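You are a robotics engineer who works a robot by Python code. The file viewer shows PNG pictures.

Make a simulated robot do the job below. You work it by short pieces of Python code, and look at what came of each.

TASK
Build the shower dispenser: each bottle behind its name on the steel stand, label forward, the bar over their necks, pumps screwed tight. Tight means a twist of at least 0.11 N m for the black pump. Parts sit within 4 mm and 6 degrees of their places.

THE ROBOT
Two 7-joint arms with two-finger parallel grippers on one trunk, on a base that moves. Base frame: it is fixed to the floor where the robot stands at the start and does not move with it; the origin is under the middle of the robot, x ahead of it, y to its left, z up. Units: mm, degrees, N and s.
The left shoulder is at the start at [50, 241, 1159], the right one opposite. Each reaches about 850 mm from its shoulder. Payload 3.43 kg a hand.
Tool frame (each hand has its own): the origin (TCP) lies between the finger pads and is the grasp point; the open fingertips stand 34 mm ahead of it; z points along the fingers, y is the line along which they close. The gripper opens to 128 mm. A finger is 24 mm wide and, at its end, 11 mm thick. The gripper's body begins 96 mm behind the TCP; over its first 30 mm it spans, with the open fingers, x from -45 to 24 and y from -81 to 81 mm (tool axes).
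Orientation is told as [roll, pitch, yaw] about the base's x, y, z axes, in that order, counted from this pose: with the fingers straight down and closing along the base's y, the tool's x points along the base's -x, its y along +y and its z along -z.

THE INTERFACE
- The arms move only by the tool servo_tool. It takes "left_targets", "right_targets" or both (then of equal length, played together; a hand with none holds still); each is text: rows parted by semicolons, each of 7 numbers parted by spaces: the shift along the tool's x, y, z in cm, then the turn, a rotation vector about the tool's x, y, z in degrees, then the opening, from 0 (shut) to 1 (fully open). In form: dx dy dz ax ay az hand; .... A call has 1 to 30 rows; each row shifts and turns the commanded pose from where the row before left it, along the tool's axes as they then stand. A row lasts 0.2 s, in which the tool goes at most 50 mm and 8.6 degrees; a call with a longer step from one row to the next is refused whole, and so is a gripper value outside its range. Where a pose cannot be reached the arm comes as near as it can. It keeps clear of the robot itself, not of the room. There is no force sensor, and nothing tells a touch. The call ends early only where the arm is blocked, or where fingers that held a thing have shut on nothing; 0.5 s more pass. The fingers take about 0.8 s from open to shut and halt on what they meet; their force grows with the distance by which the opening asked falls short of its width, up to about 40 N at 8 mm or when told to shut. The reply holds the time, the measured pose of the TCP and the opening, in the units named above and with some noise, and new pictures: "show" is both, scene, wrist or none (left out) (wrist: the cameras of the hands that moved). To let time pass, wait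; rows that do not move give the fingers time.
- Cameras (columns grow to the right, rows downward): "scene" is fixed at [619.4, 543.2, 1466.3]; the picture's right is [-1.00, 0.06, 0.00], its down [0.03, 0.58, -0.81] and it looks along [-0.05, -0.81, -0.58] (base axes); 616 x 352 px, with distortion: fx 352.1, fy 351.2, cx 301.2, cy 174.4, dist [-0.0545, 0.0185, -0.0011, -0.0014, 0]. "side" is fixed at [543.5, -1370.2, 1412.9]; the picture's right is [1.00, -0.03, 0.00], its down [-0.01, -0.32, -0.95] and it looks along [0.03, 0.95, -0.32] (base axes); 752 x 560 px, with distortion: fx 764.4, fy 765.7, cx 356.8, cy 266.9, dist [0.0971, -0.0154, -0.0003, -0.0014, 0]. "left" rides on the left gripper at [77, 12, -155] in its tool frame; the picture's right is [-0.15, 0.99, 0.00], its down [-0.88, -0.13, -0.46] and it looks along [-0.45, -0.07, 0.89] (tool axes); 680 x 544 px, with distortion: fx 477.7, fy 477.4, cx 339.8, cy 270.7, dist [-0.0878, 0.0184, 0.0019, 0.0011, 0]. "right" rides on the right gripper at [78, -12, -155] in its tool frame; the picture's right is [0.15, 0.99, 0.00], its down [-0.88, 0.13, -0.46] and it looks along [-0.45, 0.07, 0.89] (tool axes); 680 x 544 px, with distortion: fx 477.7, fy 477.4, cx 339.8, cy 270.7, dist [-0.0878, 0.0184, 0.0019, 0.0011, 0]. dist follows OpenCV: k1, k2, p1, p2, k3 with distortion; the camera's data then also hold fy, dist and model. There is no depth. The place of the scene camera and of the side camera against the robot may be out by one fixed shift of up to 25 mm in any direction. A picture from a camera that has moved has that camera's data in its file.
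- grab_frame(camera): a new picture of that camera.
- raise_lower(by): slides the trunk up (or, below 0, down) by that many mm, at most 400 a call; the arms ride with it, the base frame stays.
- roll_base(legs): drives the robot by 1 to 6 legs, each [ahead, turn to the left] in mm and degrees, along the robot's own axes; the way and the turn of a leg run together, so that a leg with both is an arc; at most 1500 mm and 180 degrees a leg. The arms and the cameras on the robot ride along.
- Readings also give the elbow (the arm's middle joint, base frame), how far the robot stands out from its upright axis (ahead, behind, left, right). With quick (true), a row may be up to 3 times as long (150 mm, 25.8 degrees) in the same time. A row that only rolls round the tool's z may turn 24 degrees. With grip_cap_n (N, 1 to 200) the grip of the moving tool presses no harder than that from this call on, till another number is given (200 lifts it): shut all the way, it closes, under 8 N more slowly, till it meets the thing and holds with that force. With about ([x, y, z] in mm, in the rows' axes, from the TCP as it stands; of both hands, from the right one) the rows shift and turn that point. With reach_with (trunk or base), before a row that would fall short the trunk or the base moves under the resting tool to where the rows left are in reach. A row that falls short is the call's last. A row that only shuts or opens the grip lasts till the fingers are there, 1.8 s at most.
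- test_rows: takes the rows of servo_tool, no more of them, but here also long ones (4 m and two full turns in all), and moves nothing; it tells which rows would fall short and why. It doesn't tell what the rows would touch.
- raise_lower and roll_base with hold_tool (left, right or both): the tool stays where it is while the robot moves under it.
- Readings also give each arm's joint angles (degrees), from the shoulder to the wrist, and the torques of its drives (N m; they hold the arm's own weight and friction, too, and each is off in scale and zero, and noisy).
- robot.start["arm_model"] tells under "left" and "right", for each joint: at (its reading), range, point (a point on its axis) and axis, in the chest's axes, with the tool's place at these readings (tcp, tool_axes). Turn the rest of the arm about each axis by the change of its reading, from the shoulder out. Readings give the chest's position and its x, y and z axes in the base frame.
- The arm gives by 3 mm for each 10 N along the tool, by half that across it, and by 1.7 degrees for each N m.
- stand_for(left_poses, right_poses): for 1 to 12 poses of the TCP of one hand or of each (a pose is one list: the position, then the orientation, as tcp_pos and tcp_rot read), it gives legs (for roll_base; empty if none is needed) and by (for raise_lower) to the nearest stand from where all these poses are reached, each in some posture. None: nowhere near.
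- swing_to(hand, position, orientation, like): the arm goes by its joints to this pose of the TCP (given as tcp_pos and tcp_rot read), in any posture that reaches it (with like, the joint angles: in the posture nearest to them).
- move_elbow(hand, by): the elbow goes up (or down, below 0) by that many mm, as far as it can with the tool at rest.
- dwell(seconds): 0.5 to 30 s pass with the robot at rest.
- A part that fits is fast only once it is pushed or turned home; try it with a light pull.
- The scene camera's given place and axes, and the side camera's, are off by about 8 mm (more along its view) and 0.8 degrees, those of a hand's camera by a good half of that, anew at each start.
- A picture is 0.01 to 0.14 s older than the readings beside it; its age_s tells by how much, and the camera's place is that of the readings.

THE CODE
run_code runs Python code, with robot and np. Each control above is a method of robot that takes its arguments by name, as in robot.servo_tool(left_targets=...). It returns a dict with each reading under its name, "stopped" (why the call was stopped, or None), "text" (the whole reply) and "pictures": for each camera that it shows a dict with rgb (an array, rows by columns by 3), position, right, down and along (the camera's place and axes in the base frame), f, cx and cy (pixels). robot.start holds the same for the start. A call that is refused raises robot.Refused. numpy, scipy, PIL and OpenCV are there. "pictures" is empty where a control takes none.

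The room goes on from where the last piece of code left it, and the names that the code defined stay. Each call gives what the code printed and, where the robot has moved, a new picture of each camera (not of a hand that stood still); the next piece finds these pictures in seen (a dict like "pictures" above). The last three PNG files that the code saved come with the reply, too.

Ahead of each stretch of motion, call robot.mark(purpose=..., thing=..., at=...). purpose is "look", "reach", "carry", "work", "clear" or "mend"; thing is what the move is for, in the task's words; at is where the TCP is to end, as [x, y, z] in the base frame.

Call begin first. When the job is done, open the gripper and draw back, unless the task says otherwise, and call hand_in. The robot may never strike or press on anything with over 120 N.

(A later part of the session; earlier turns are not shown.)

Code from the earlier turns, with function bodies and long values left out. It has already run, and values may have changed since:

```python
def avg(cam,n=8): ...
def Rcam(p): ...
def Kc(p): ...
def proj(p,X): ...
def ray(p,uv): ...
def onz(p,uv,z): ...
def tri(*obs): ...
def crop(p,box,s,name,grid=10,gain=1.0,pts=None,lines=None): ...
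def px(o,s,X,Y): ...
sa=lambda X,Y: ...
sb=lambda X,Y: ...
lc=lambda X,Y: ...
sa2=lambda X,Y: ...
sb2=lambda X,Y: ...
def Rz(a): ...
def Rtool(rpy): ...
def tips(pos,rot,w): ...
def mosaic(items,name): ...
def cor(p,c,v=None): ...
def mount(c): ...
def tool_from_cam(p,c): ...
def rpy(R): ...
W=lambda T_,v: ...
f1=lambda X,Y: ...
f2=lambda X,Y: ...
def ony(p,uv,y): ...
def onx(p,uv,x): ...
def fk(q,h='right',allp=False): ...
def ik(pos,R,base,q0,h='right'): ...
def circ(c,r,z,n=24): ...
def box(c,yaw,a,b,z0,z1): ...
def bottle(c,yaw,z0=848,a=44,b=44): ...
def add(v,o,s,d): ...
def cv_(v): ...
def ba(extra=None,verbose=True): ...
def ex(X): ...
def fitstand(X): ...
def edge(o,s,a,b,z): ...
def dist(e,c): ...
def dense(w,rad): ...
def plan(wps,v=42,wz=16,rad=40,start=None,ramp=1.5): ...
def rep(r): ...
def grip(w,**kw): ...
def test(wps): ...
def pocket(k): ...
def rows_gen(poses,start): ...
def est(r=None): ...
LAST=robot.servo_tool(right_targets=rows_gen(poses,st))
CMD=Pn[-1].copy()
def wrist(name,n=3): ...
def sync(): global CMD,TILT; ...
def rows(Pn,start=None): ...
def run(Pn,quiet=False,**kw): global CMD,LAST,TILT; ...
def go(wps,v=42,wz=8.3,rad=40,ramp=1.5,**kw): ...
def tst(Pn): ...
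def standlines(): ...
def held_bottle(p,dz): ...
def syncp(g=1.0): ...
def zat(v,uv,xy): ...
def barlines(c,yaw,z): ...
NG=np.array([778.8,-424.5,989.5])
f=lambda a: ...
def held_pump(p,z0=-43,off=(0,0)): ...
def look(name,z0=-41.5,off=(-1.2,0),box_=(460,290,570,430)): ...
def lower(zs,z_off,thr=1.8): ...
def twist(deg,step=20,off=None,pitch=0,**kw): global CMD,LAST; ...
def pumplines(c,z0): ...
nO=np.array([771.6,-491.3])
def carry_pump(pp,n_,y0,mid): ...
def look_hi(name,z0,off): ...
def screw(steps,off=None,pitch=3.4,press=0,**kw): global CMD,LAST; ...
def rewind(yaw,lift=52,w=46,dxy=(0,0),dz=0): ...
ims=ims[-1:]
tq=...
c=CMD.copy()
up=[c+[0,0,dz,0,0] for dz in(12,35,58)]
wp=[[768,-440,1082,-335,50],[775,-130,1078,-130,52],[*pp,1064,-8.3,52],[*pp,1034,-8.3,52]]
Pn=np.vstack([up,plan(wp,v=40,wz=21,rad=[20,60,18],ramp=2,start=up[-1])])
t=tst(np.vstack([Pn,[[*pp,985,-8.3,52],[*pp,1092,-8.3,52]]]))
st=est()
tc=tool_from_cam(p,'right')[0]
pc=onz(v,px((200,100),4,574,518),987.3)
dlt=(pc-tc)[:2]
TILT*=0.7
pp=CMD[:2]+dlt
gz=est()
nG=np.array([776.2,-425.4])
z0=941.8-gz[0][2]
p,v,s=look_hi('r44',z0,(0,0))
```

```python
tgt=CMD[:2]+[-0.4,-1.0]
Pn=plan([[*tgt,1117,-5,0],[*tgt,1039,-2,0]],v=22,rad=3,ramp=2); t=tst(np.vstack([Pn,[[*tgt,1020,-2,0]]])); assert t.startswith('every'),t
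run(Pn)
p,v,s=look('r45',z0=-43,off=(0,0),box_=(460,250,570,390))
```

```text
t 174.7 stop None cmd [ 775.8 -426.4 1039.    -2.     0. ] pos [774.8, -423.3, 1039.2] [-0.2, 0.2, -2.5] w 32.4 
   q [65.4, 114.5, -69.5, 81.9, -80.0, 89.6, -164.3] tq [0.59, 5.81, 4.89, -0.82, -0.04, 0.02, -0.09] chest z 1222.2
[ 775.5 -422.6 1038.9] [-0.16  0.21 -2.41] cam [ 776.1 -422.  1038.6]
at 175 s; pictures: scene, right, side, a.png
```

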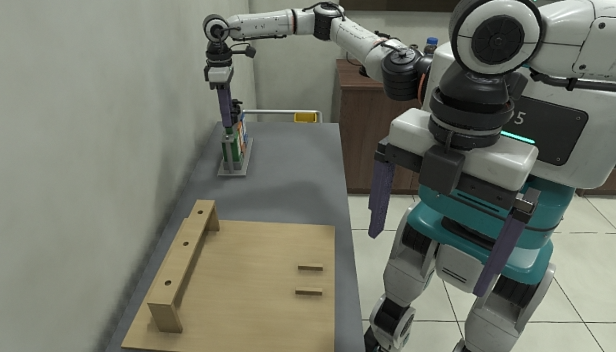

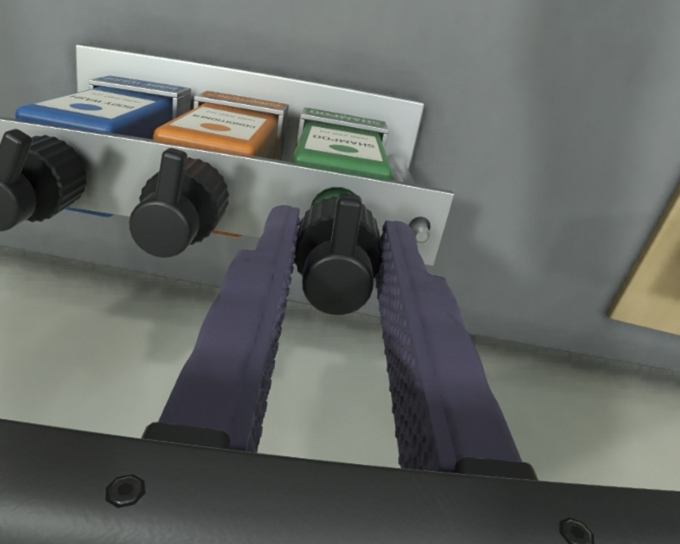

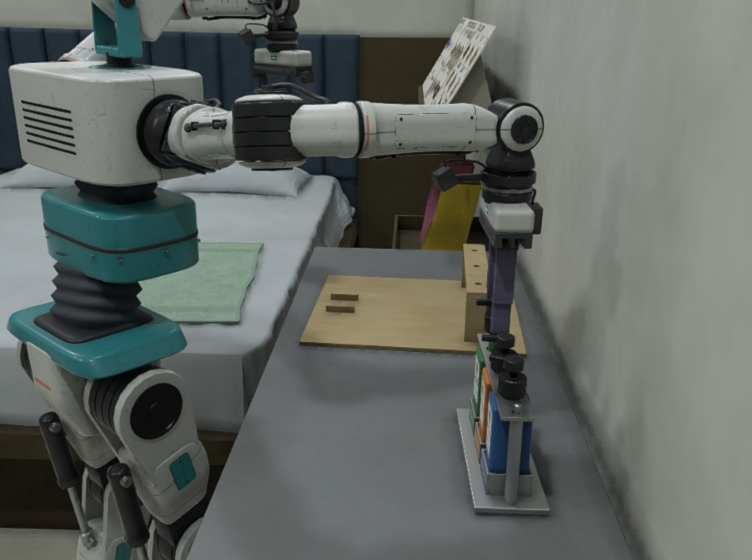

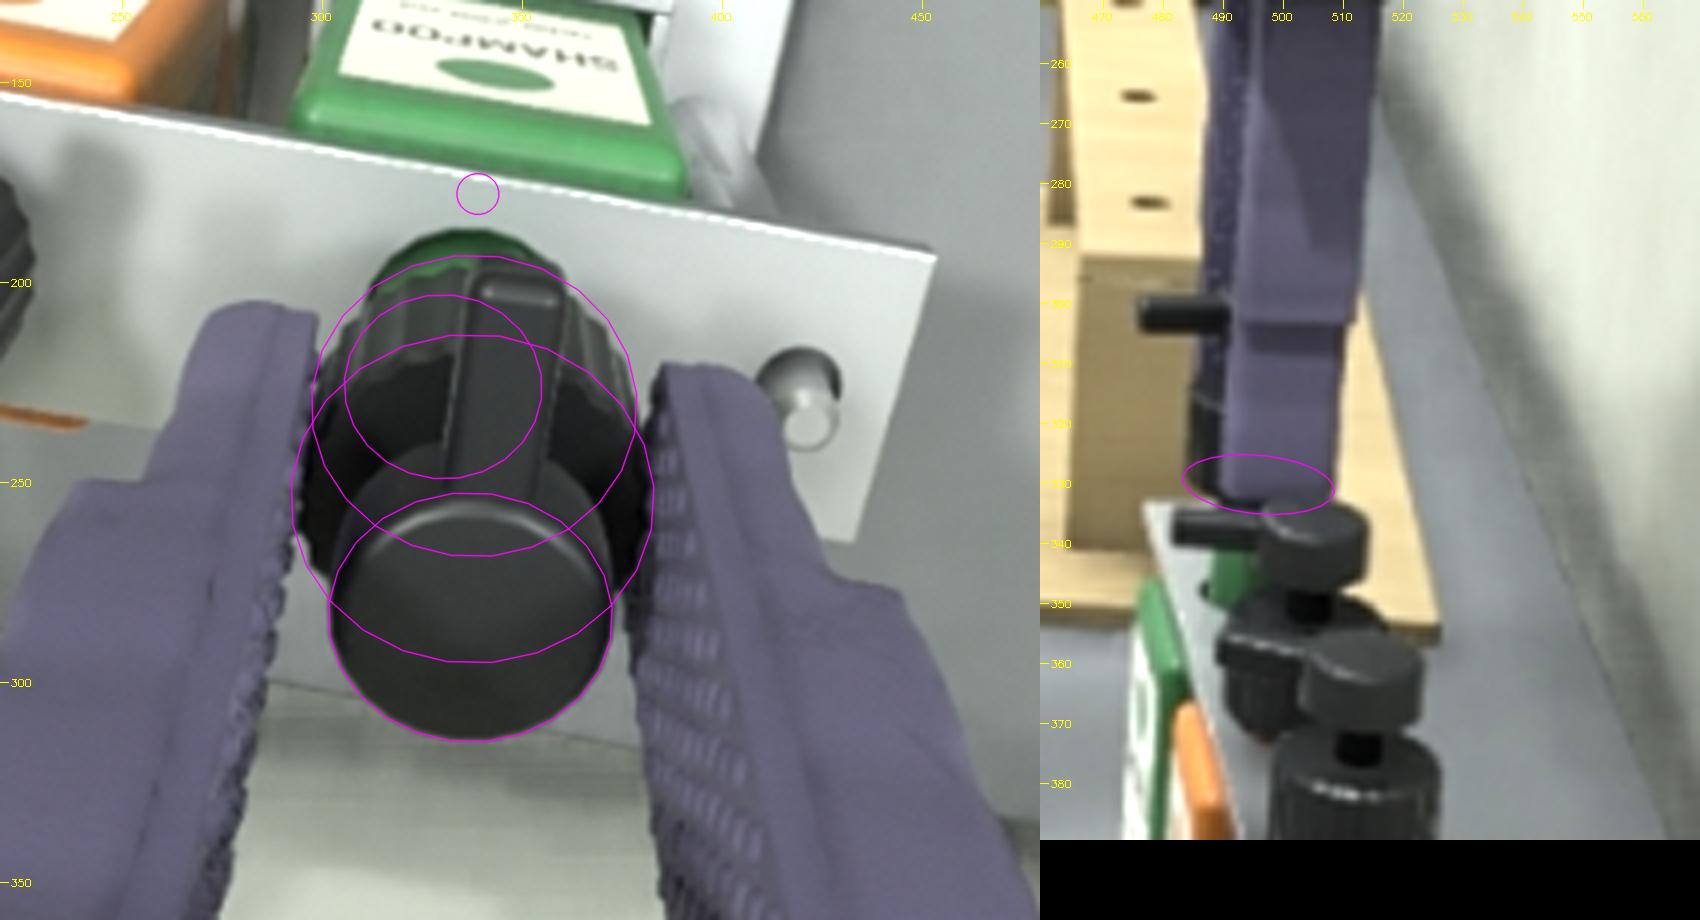

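```python
tgt=CMD[:2]+[0.5,-1.7]
run([[*tgt,z,-2,0] for z in(1037,1033,1028,1023,1019.5,1018)],grip_cap_n=9)
st=est(); print(st[0],rpy(st[1]))
assert abs(st[0][2]-1022)<1.8
robot.mark(purpose='work',thing='third pump',at=[*nG,1015])
ims=[]
screw([10]+[20]*14+[16,14,12,10,8,6,6,5],pitch=2.6)
p,v,s=look('r46',z0=-43,off=(0,0),box_=(460,250,570,390))
```

```text
t 176.2 stop None cmd [ 776.3 -428.1 1018.    -2.     0. ] pos [776.7, -425.7, 1019.7] [-0.3, 0.0, -2.1] w 32.4 
   q [65.3, 114.4, -72.9, 81.9, -79.5, 86.0, -165.2] tq [-0.06, 4.2, 3.44, -0.88, 0.04, 0.05, -0.18] chest z 1221.2
[ 777.01863951 -426.28522184 1020.31091714] [-0.222644   -0.01861212 -2.03594554]
t 181.1 stop None cmd [ 776.3 -428.1 1015.3 -369.     0. ] pos [775.8, -426.0, 1017.1] [0.1, -0.4, -8.8] w 32.4 
   q [-5.1, 132.7, -63.3, 82.2, -17.9, 53.2, 172.3] tq [1.86, 11.9, 0.8, -2.97, -0.12, -0.09, -0.09] chest z 1220.6
   est [ 775.8 -426.  1017.9] yaw lag 0.19 TORQUE 0.02
[ 775.8 -426.  1017.9] [ 0.11 -0.35 -8.81] cam [ 775.8 -426.  1018.6]
at 181 s; pictures: scene, right, side, a.png
```

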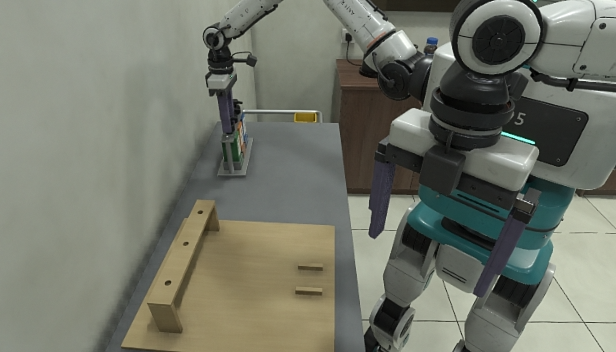

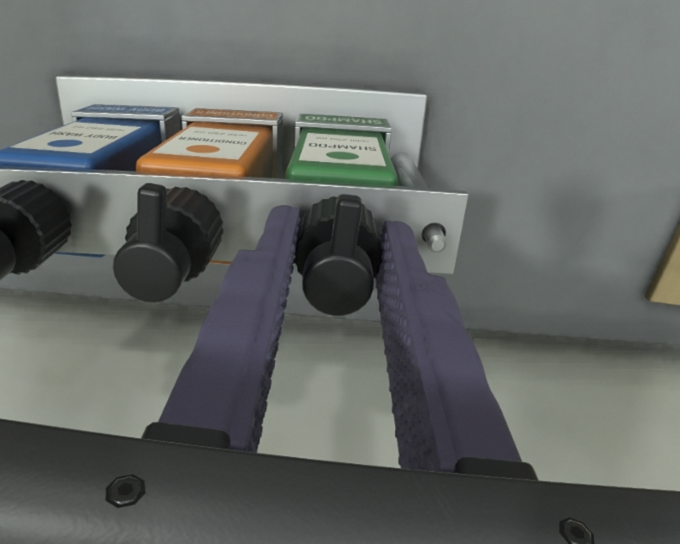

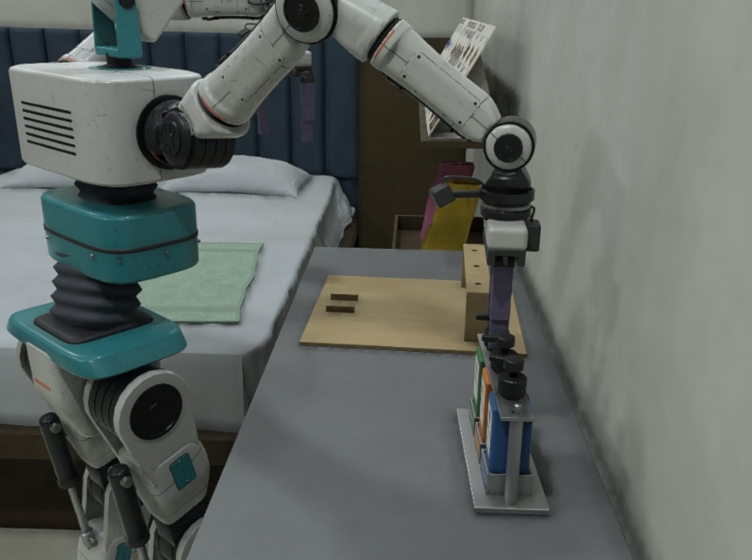

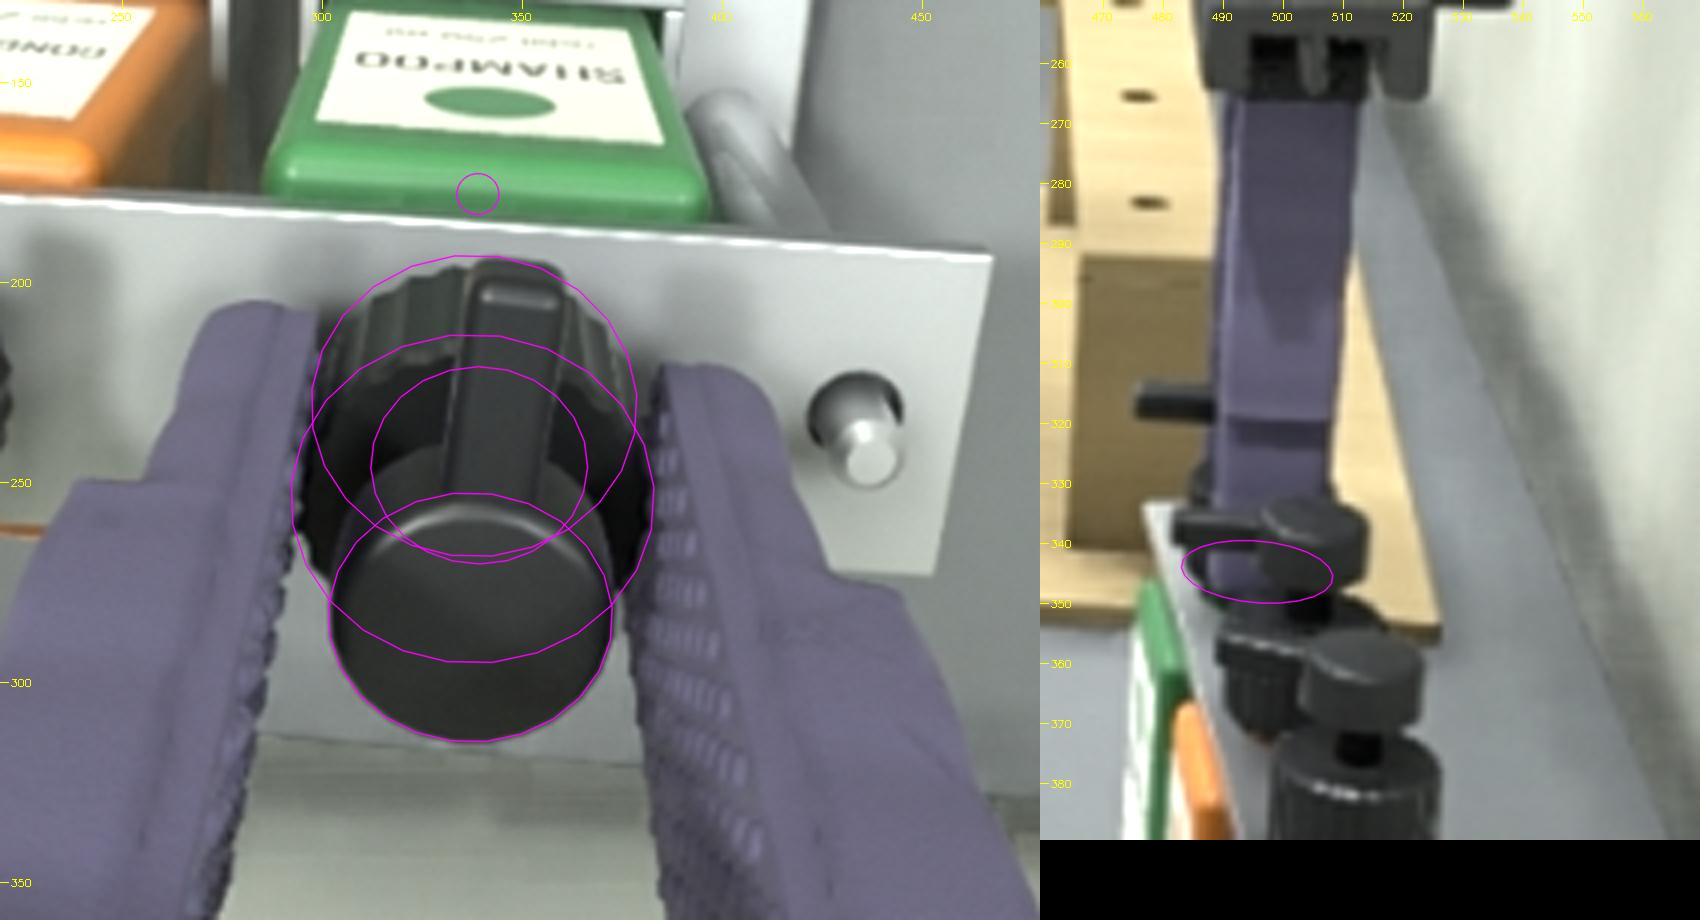

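```python
rewind(0,dxy=(0,0.4),dz=3.5)
p,v,s=look('r47',z0=-43.3,off=(0,0),box_=(460,250,570,390))
```

```text
t 187.5 stop None cmd [ 776.3 -427.7 1018.8    0.    46. ] pos [776.1, -426.0, 1017.6] [-0.1, 0.1, -0.2] w 45.4 
   q [52.8, 116.6, -68.4, 82.2, -72.6, 80.2, -168.3] tq [0.91, 8.6, 4.62, -1.34, -0.05, -0.05, -0.1] chest z 1219.3
[ 776.1 -426.  1017.7] [-0.06  0.1  -0.16] cam [ 776.1 -426.  1017.8]
at 188 s; pictures: scene, right, side, a.png
```

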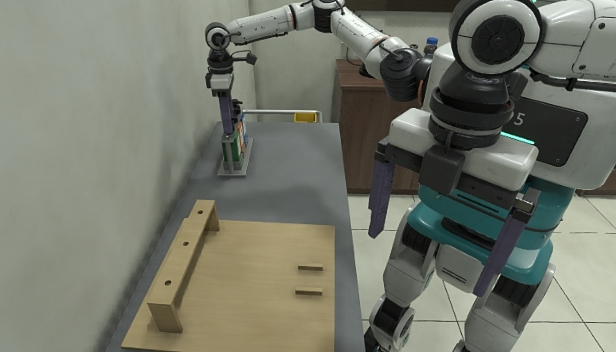

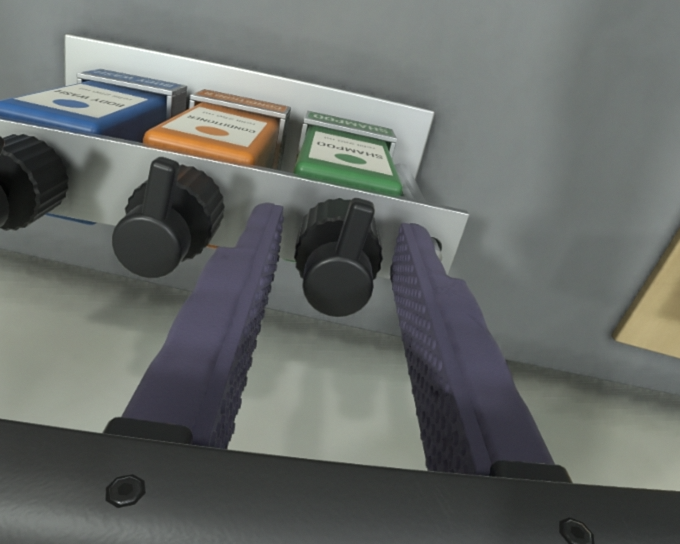

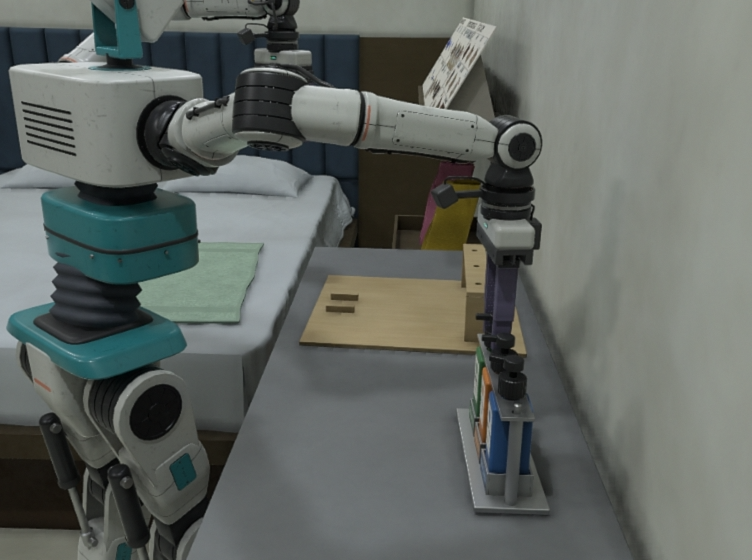

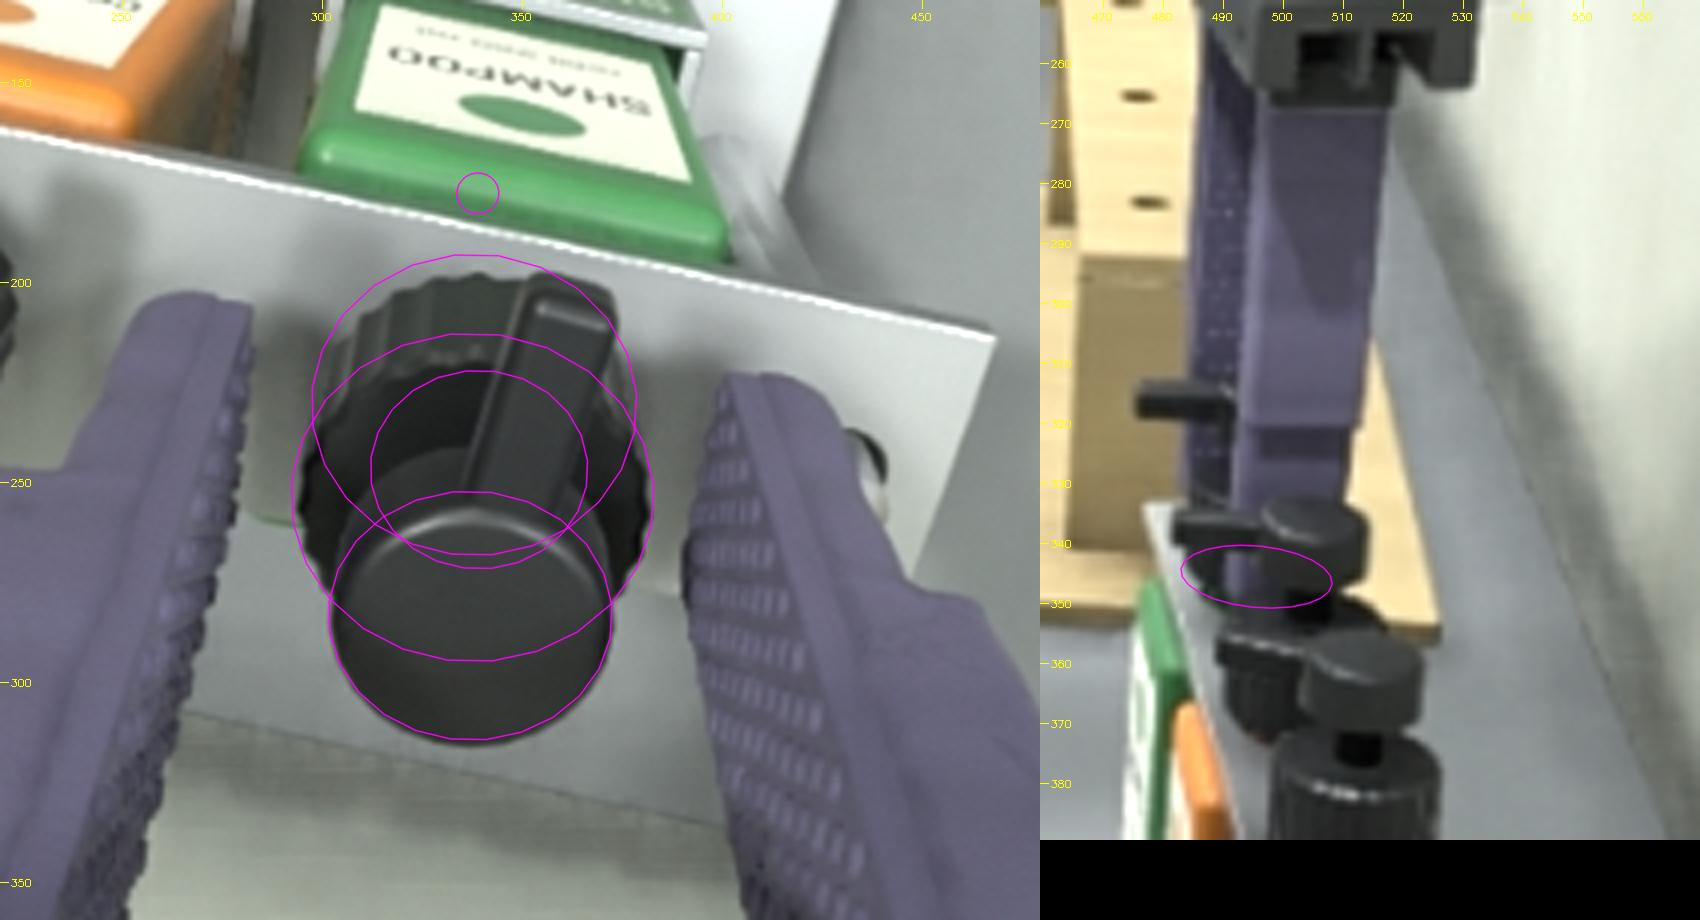

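```python
grip(0,grip_cap_n=13)
ims=[robot.grab_frame(camera='right')['pictures']['right']]
tq=screw([10]+[20]*14+[16,14,12,8],pitch=3.3)
if tq<0.19: tq=screw([6,5,4,3])
for i in range(2):
    if tq>0.185: break
    tq=screw([3,3])
mosaic([(q,(260,100,420,350),2.5,dict(gain=1.6,grid=50)) for q in ims[:1]+ims[-3:]],'b.png')
p,v,s=look('r48',z0=-43.3,off=(0,0),box_=(460,250,570,390))
```

```text
t 188.9 stop None cmd [ 776.3 -427.7 1018.8    0.     0. ] pos [775.8, -426.9, 1018.5] [-0.1, 0.1, -0.2] w 32.3 
   q [52.8, 116.6, -68.5, 82.1, -72.6, 80.2, -168.5] tq [0.71, 8.55, 4.53, -1.62, -0.07, 0.02, -0.12] chest z 1219.3
t 193.1 stop None cmd [ 776.3 -427.7 1015.7 -340.     0. ] pos [775.5, -425.1, 1014.6] [0.1, -0.1, 19.8] w 32.2 
   q [4.1, 129.4, -62.1, 82.2, -30.6, 56.2, 151.7] tq [1.9, 13.82, 2.13, -3.54, -0.01, -0.09, -0.03] chest z 1219.3
   est [ 775.1 -425.4 1014.9] yaw lag -0.17 TORQUE 0.08
t 194.3 stop None cmd [ 776.3 -427.7 1015.6 -358.     0. ] pos [775.9, -425.6, 1014.6] [0.3, 0.2, 2.3] w 32.3 
   q [-2.2, 131.1, -62.7, 81.8, -22.3, 54.3, 164.0] tq [2.75, 13.39, 1.28, -4.31, -0.34, -0.7, 0.1] chest z 1221.2
   est [ 775.9 -426.4 1015.1] yaw lag 0.32 TORQUE 0.21
[ 775.9 -426.4 1015.1] [0.24 0.11 2.32] cam [ 775.9 -427.1 1015.5]
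at 194 s; pictures: scene, right, side, b.png, a.png
```

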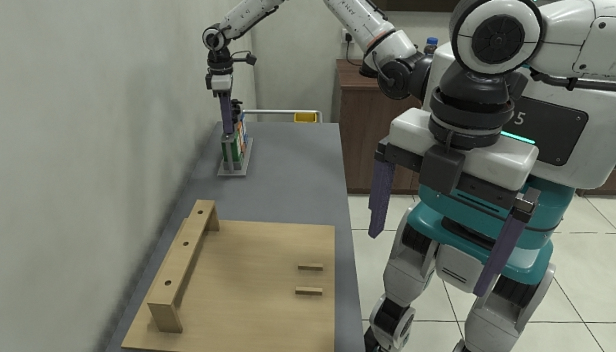

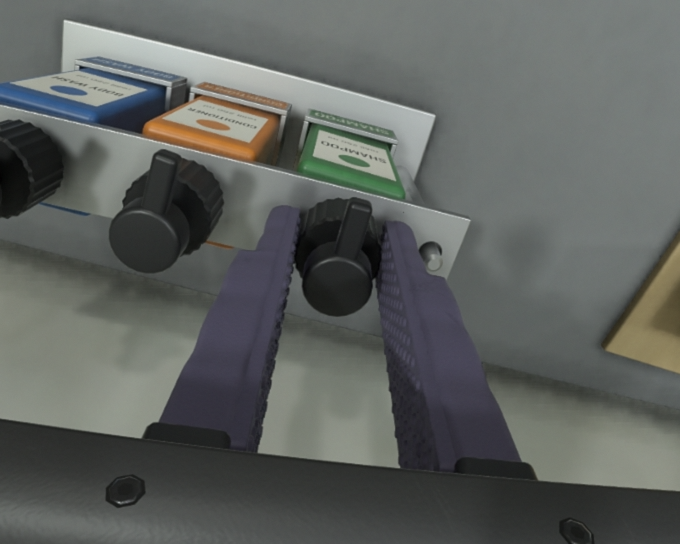

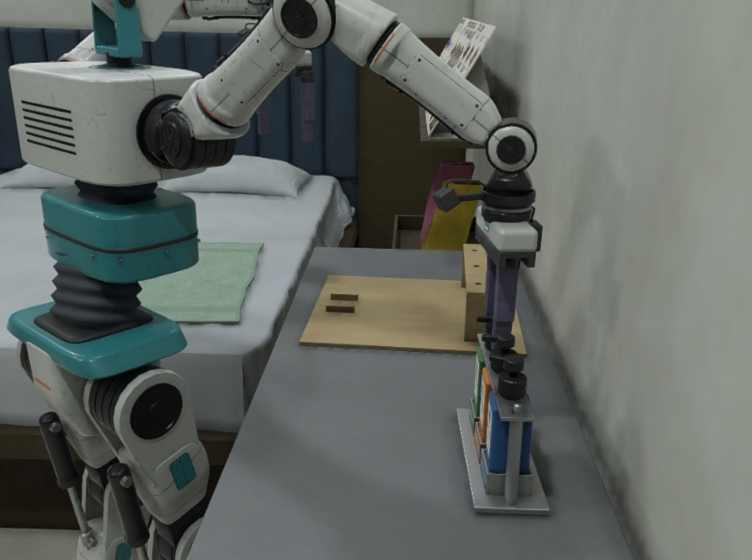

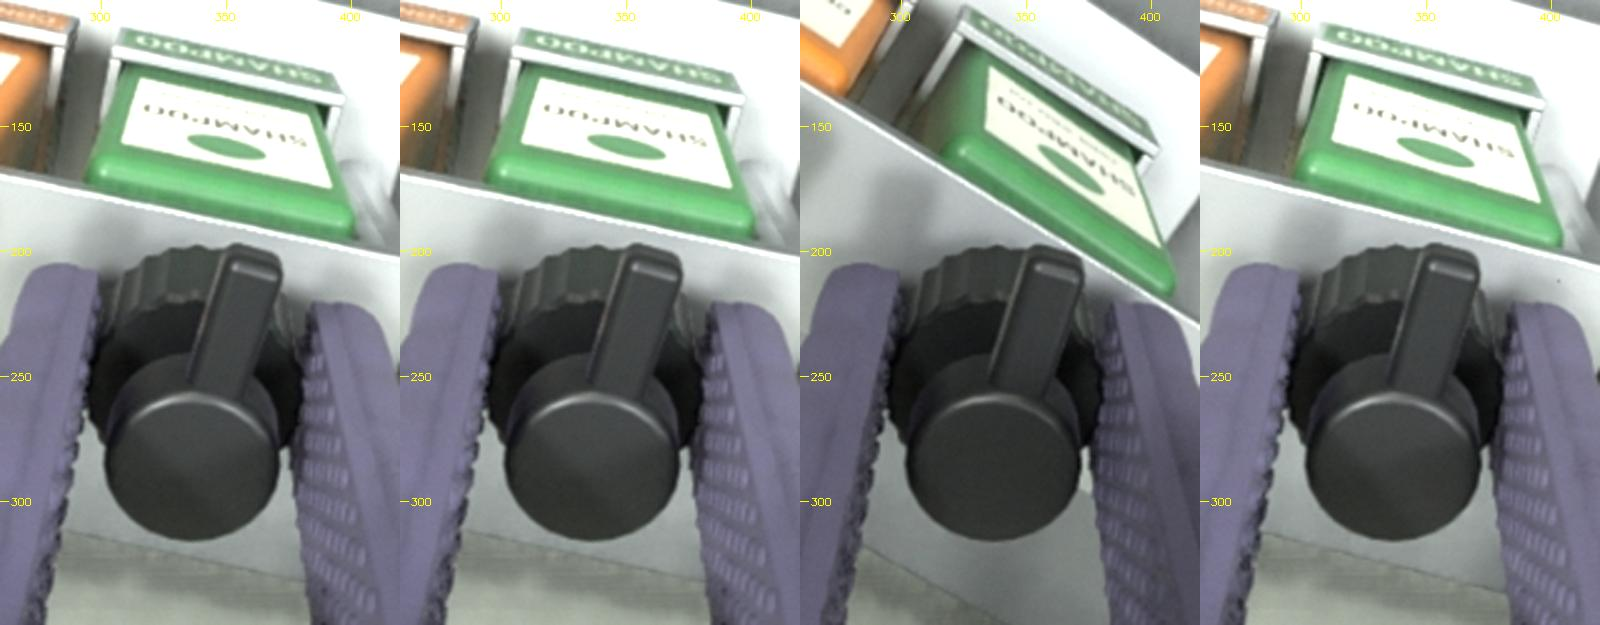

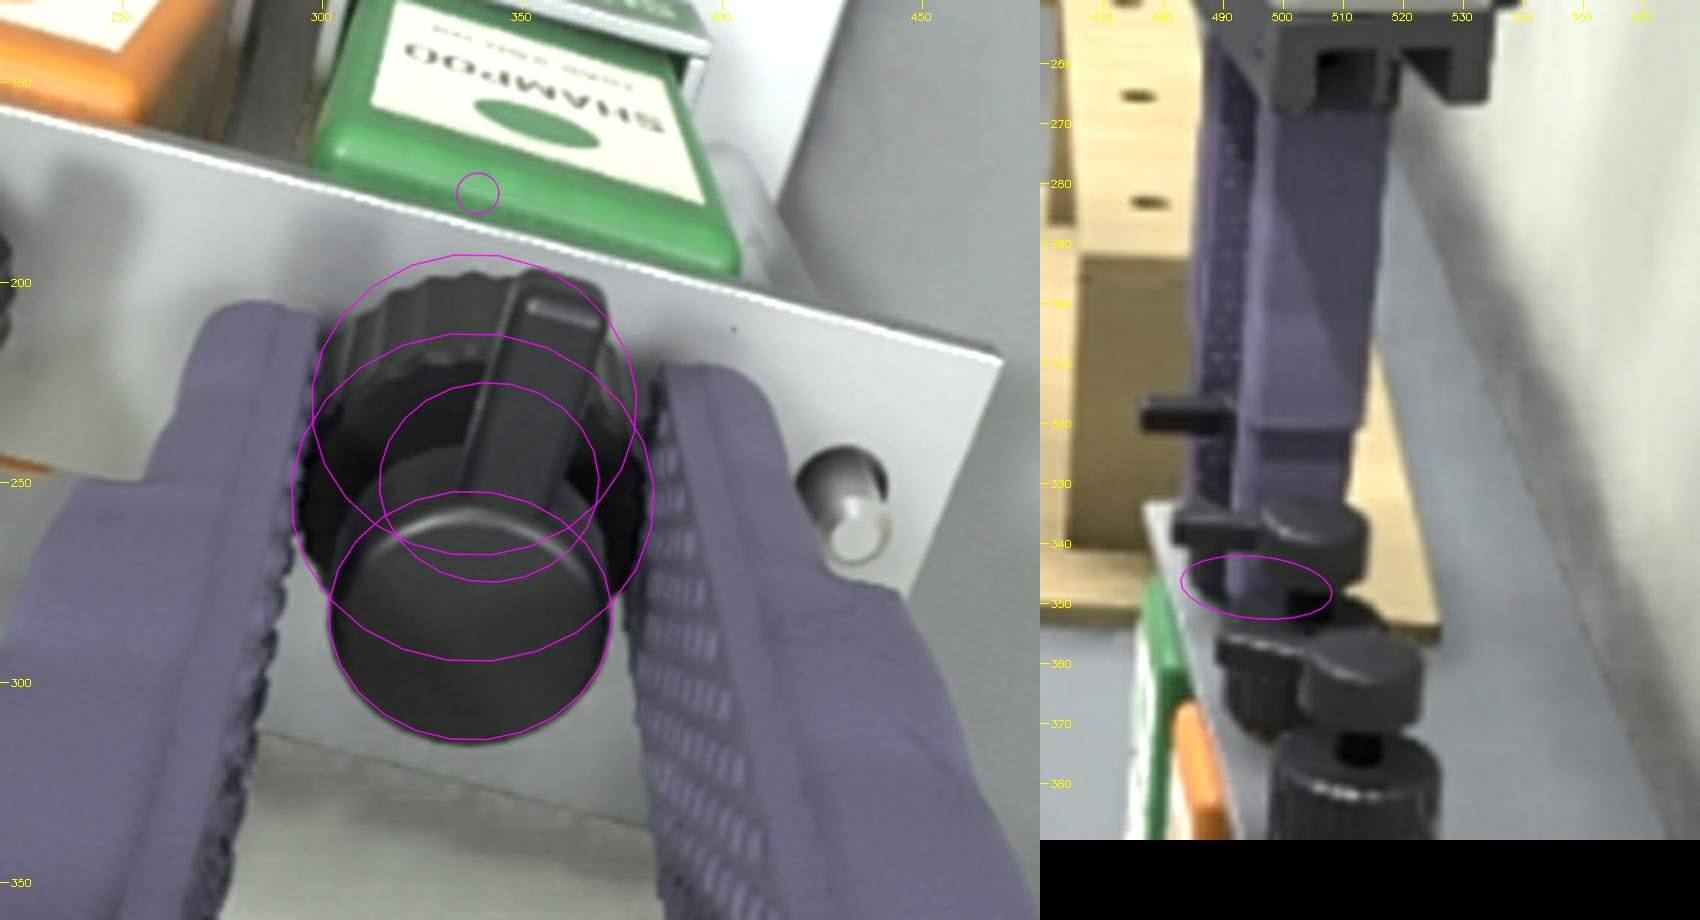

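```python
robot.mark(purpose='clear',thing='third pump',at=[670,-460,1110])
c=CMD.copy()
wp=[[c[0],c[1],1085,c[3]+3,46],[670,-460,1110,c[3]+8,128]]
t=tst(plan(wp,v=32,rad=18,ramp=2)); assert t.startswith('every'),t
grip(46)
go(wp,v=32,rad=18,ramp=2)
p,v=wrist('r49',5); s=avg('side',5); sc=avg('scene',5)
crop(p,(130,150,530,420),4,'a.png',gain=1.4,grid=50)
mosaic([(s,(440,295,570,525),5,dict(gain=1.6)),(sc,(205,90,275,185),10,dict(gain=1.3))],'b.png')
```

```text
t 195.0 stop None cmd [ 776.3 -427.7 1015.6 -358.    46. ] pos [776.8, -427.4, 1016.5] [-0.2, 0.2, 1.8] w 46.3 
   q [-2.7, 131.4, -62.5, 82.0, -22.4, 54.0, 164.6] tq [2.22, 13.46, 1.9, -3.31, -0.01, -0.1, -0.08] chest z 1221.1
t 197.1 stop None cmd [ 670. -460. 1110. -350.  128.] pos [668.9, -459.4, 1111.4] [0.1, -0.2, 9.6] w 127.7 
   q [33.6, 146.9, -70.4, 97.5, -45.4, 70.4, 165.5] tq [-1.83, 8.73, 3.48, -3.32, -0.04, -0.02, -0.08] chest z 1220.7
at 197 s; pictures: scene, right, side, a.png, b.png
```

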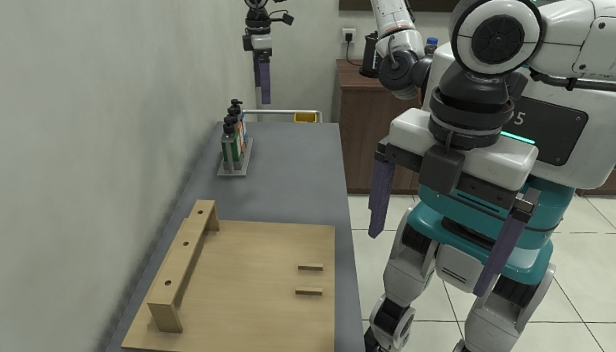

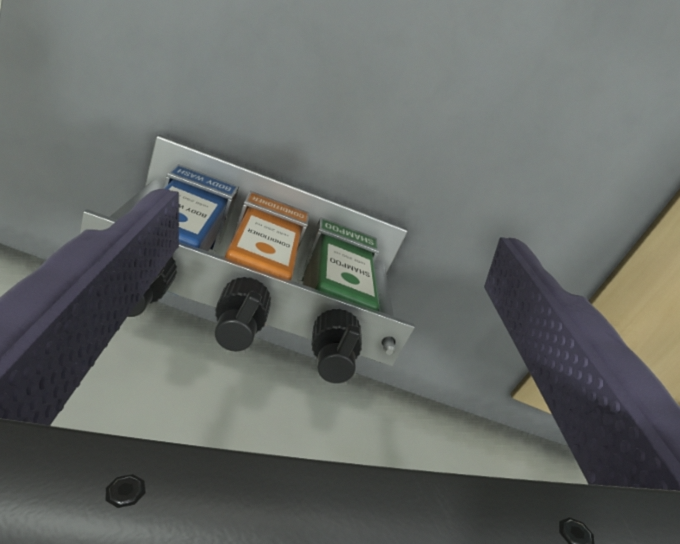

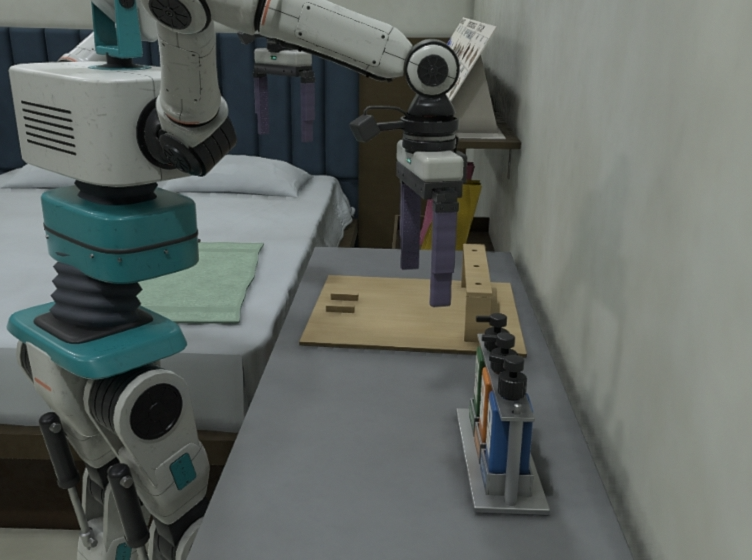

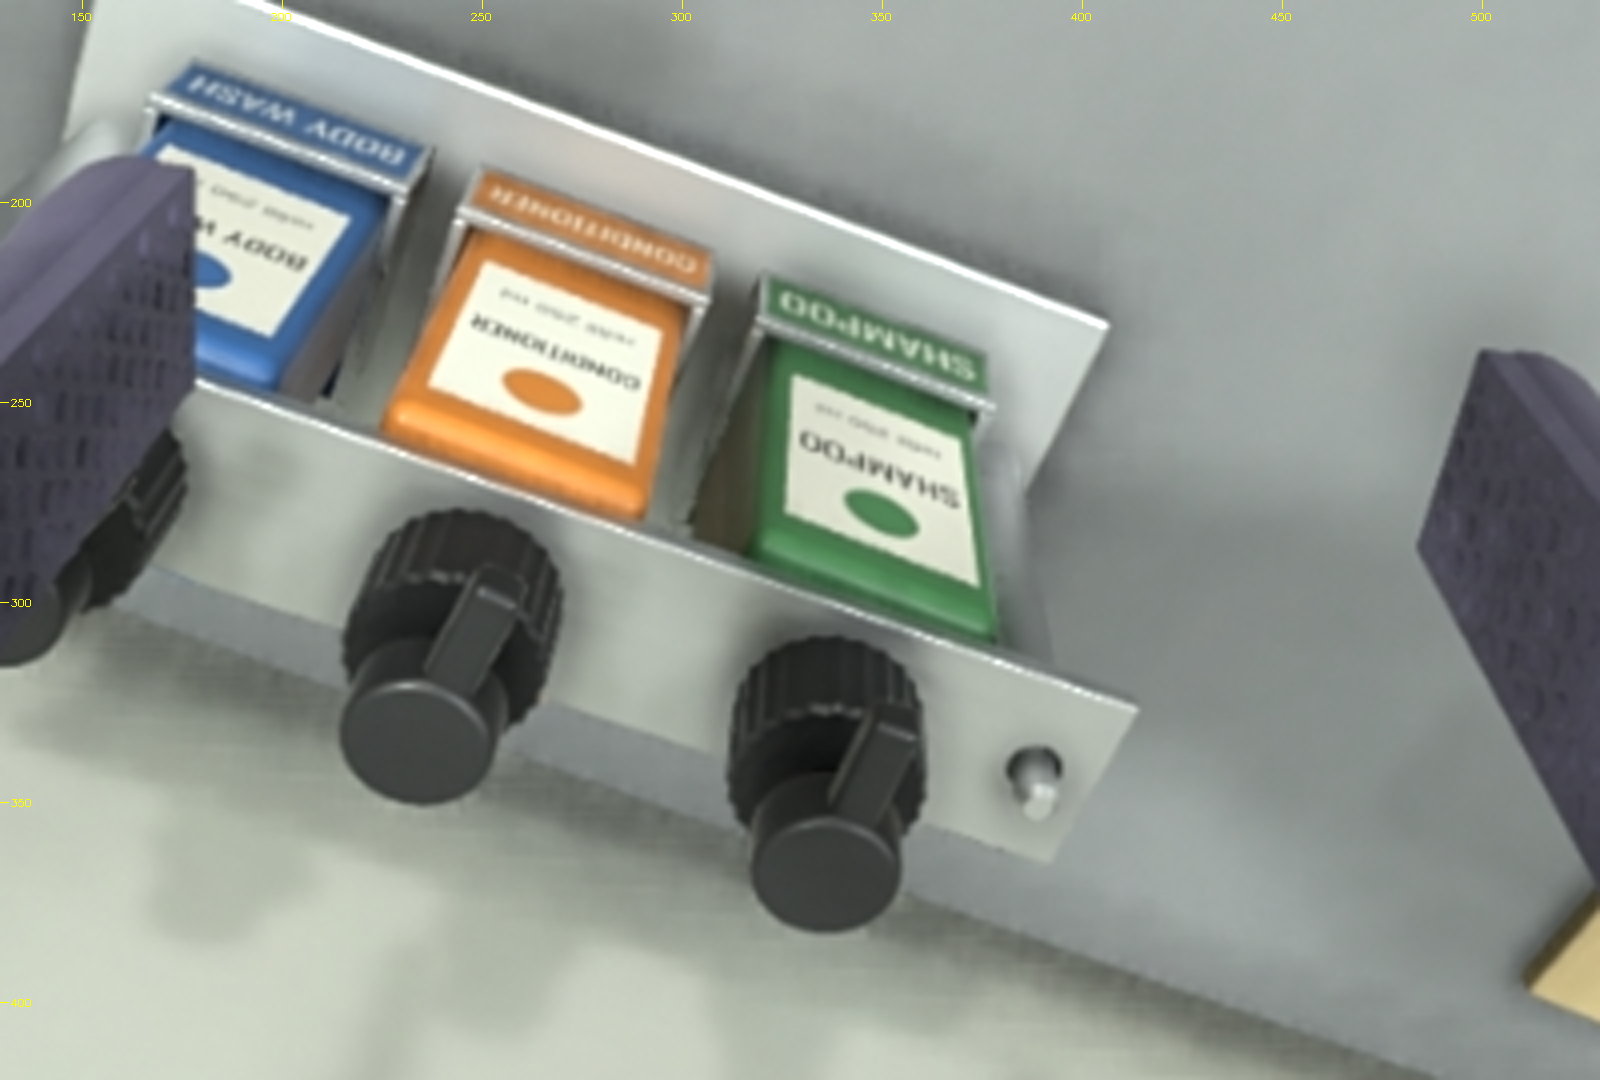

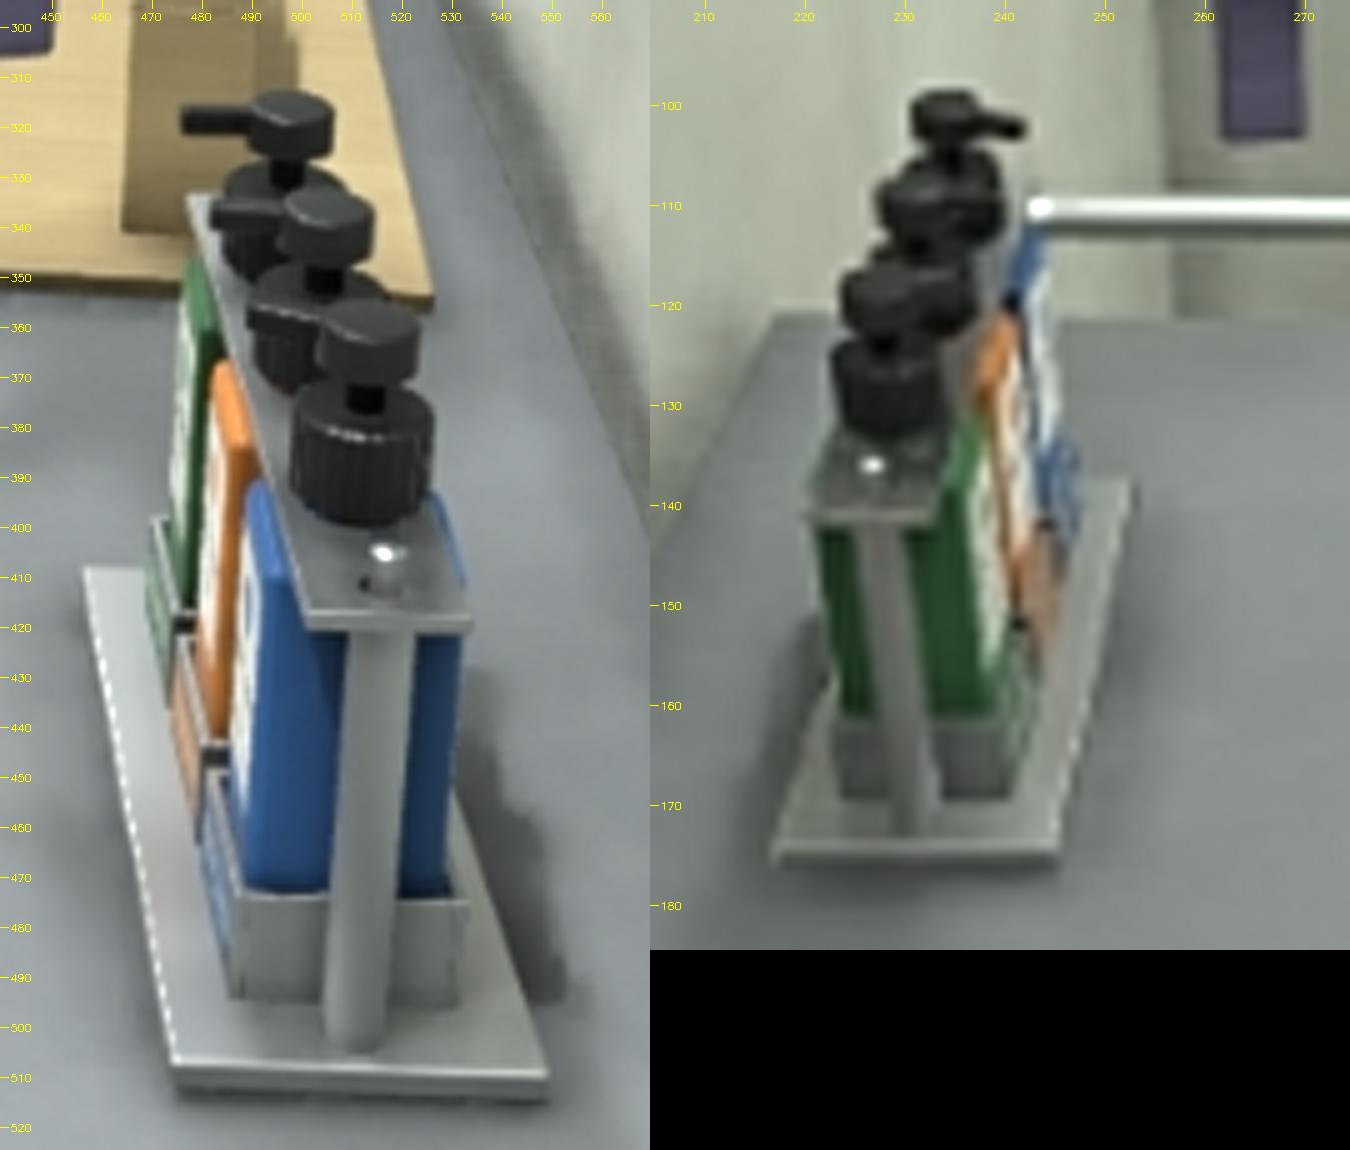

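```python
sv=cv_('side'); fw=lambda a:px((130,150),4,*a); fs=lambda a:px((440,295),5,*a)
a=onz(v,(157.5,137),848); b_=onz(v,fw((1108,325)),848); ys=np.degrees(np.arctan2(*(b_-a)[[1,0]])); print('stand',ys-90)
pp_=onz(v,fw((1041,800)),979.5); u=(b_-a)/np.linalg.norm(b_-a)
for n,w_,s_,d in(('G',(826,875),(292,107),40.3),('O',(416,741),(330,203),106.1)):
    t=tri((v,fw(w_)),(sv,fs(s_))); print(n,t,'off',(t[0]-(pp_-u*d))[:2].round(1))
print('B',ony(sv,fs((371,321)),-557).round(1),(pp_-u*171.9).round(1))
for n,a,b_,z in(('G',(785,512),(979,587),955),('O',(428,386),(633,467),955),('B',(167,145),(351,219),900)):
    print(n,'yaw vs stand',round(edge((130,150),4,a,b_,z)[2]-ys,1))
```

```text
stand -3.8006254743456935
G (array([ 776.5, -424.6, 1017.2]), array([0.6, 0.6])) off [2.  0.5]
O (array([ 771.7, -490.6, 1018.1]), array([1.1, 1.1])) off [1.5 0.1]
B [ 767.7 -557.  1017.9] [ 765.8 -556.4  979.5]
G yaw vs stand -1.9
O yaw vs stand -2.4
B yaw vs stand -2.2
at 197 s; pictures: none, as the robot has not moved
```

Request:
hand_in()

```text
Handed in.
```

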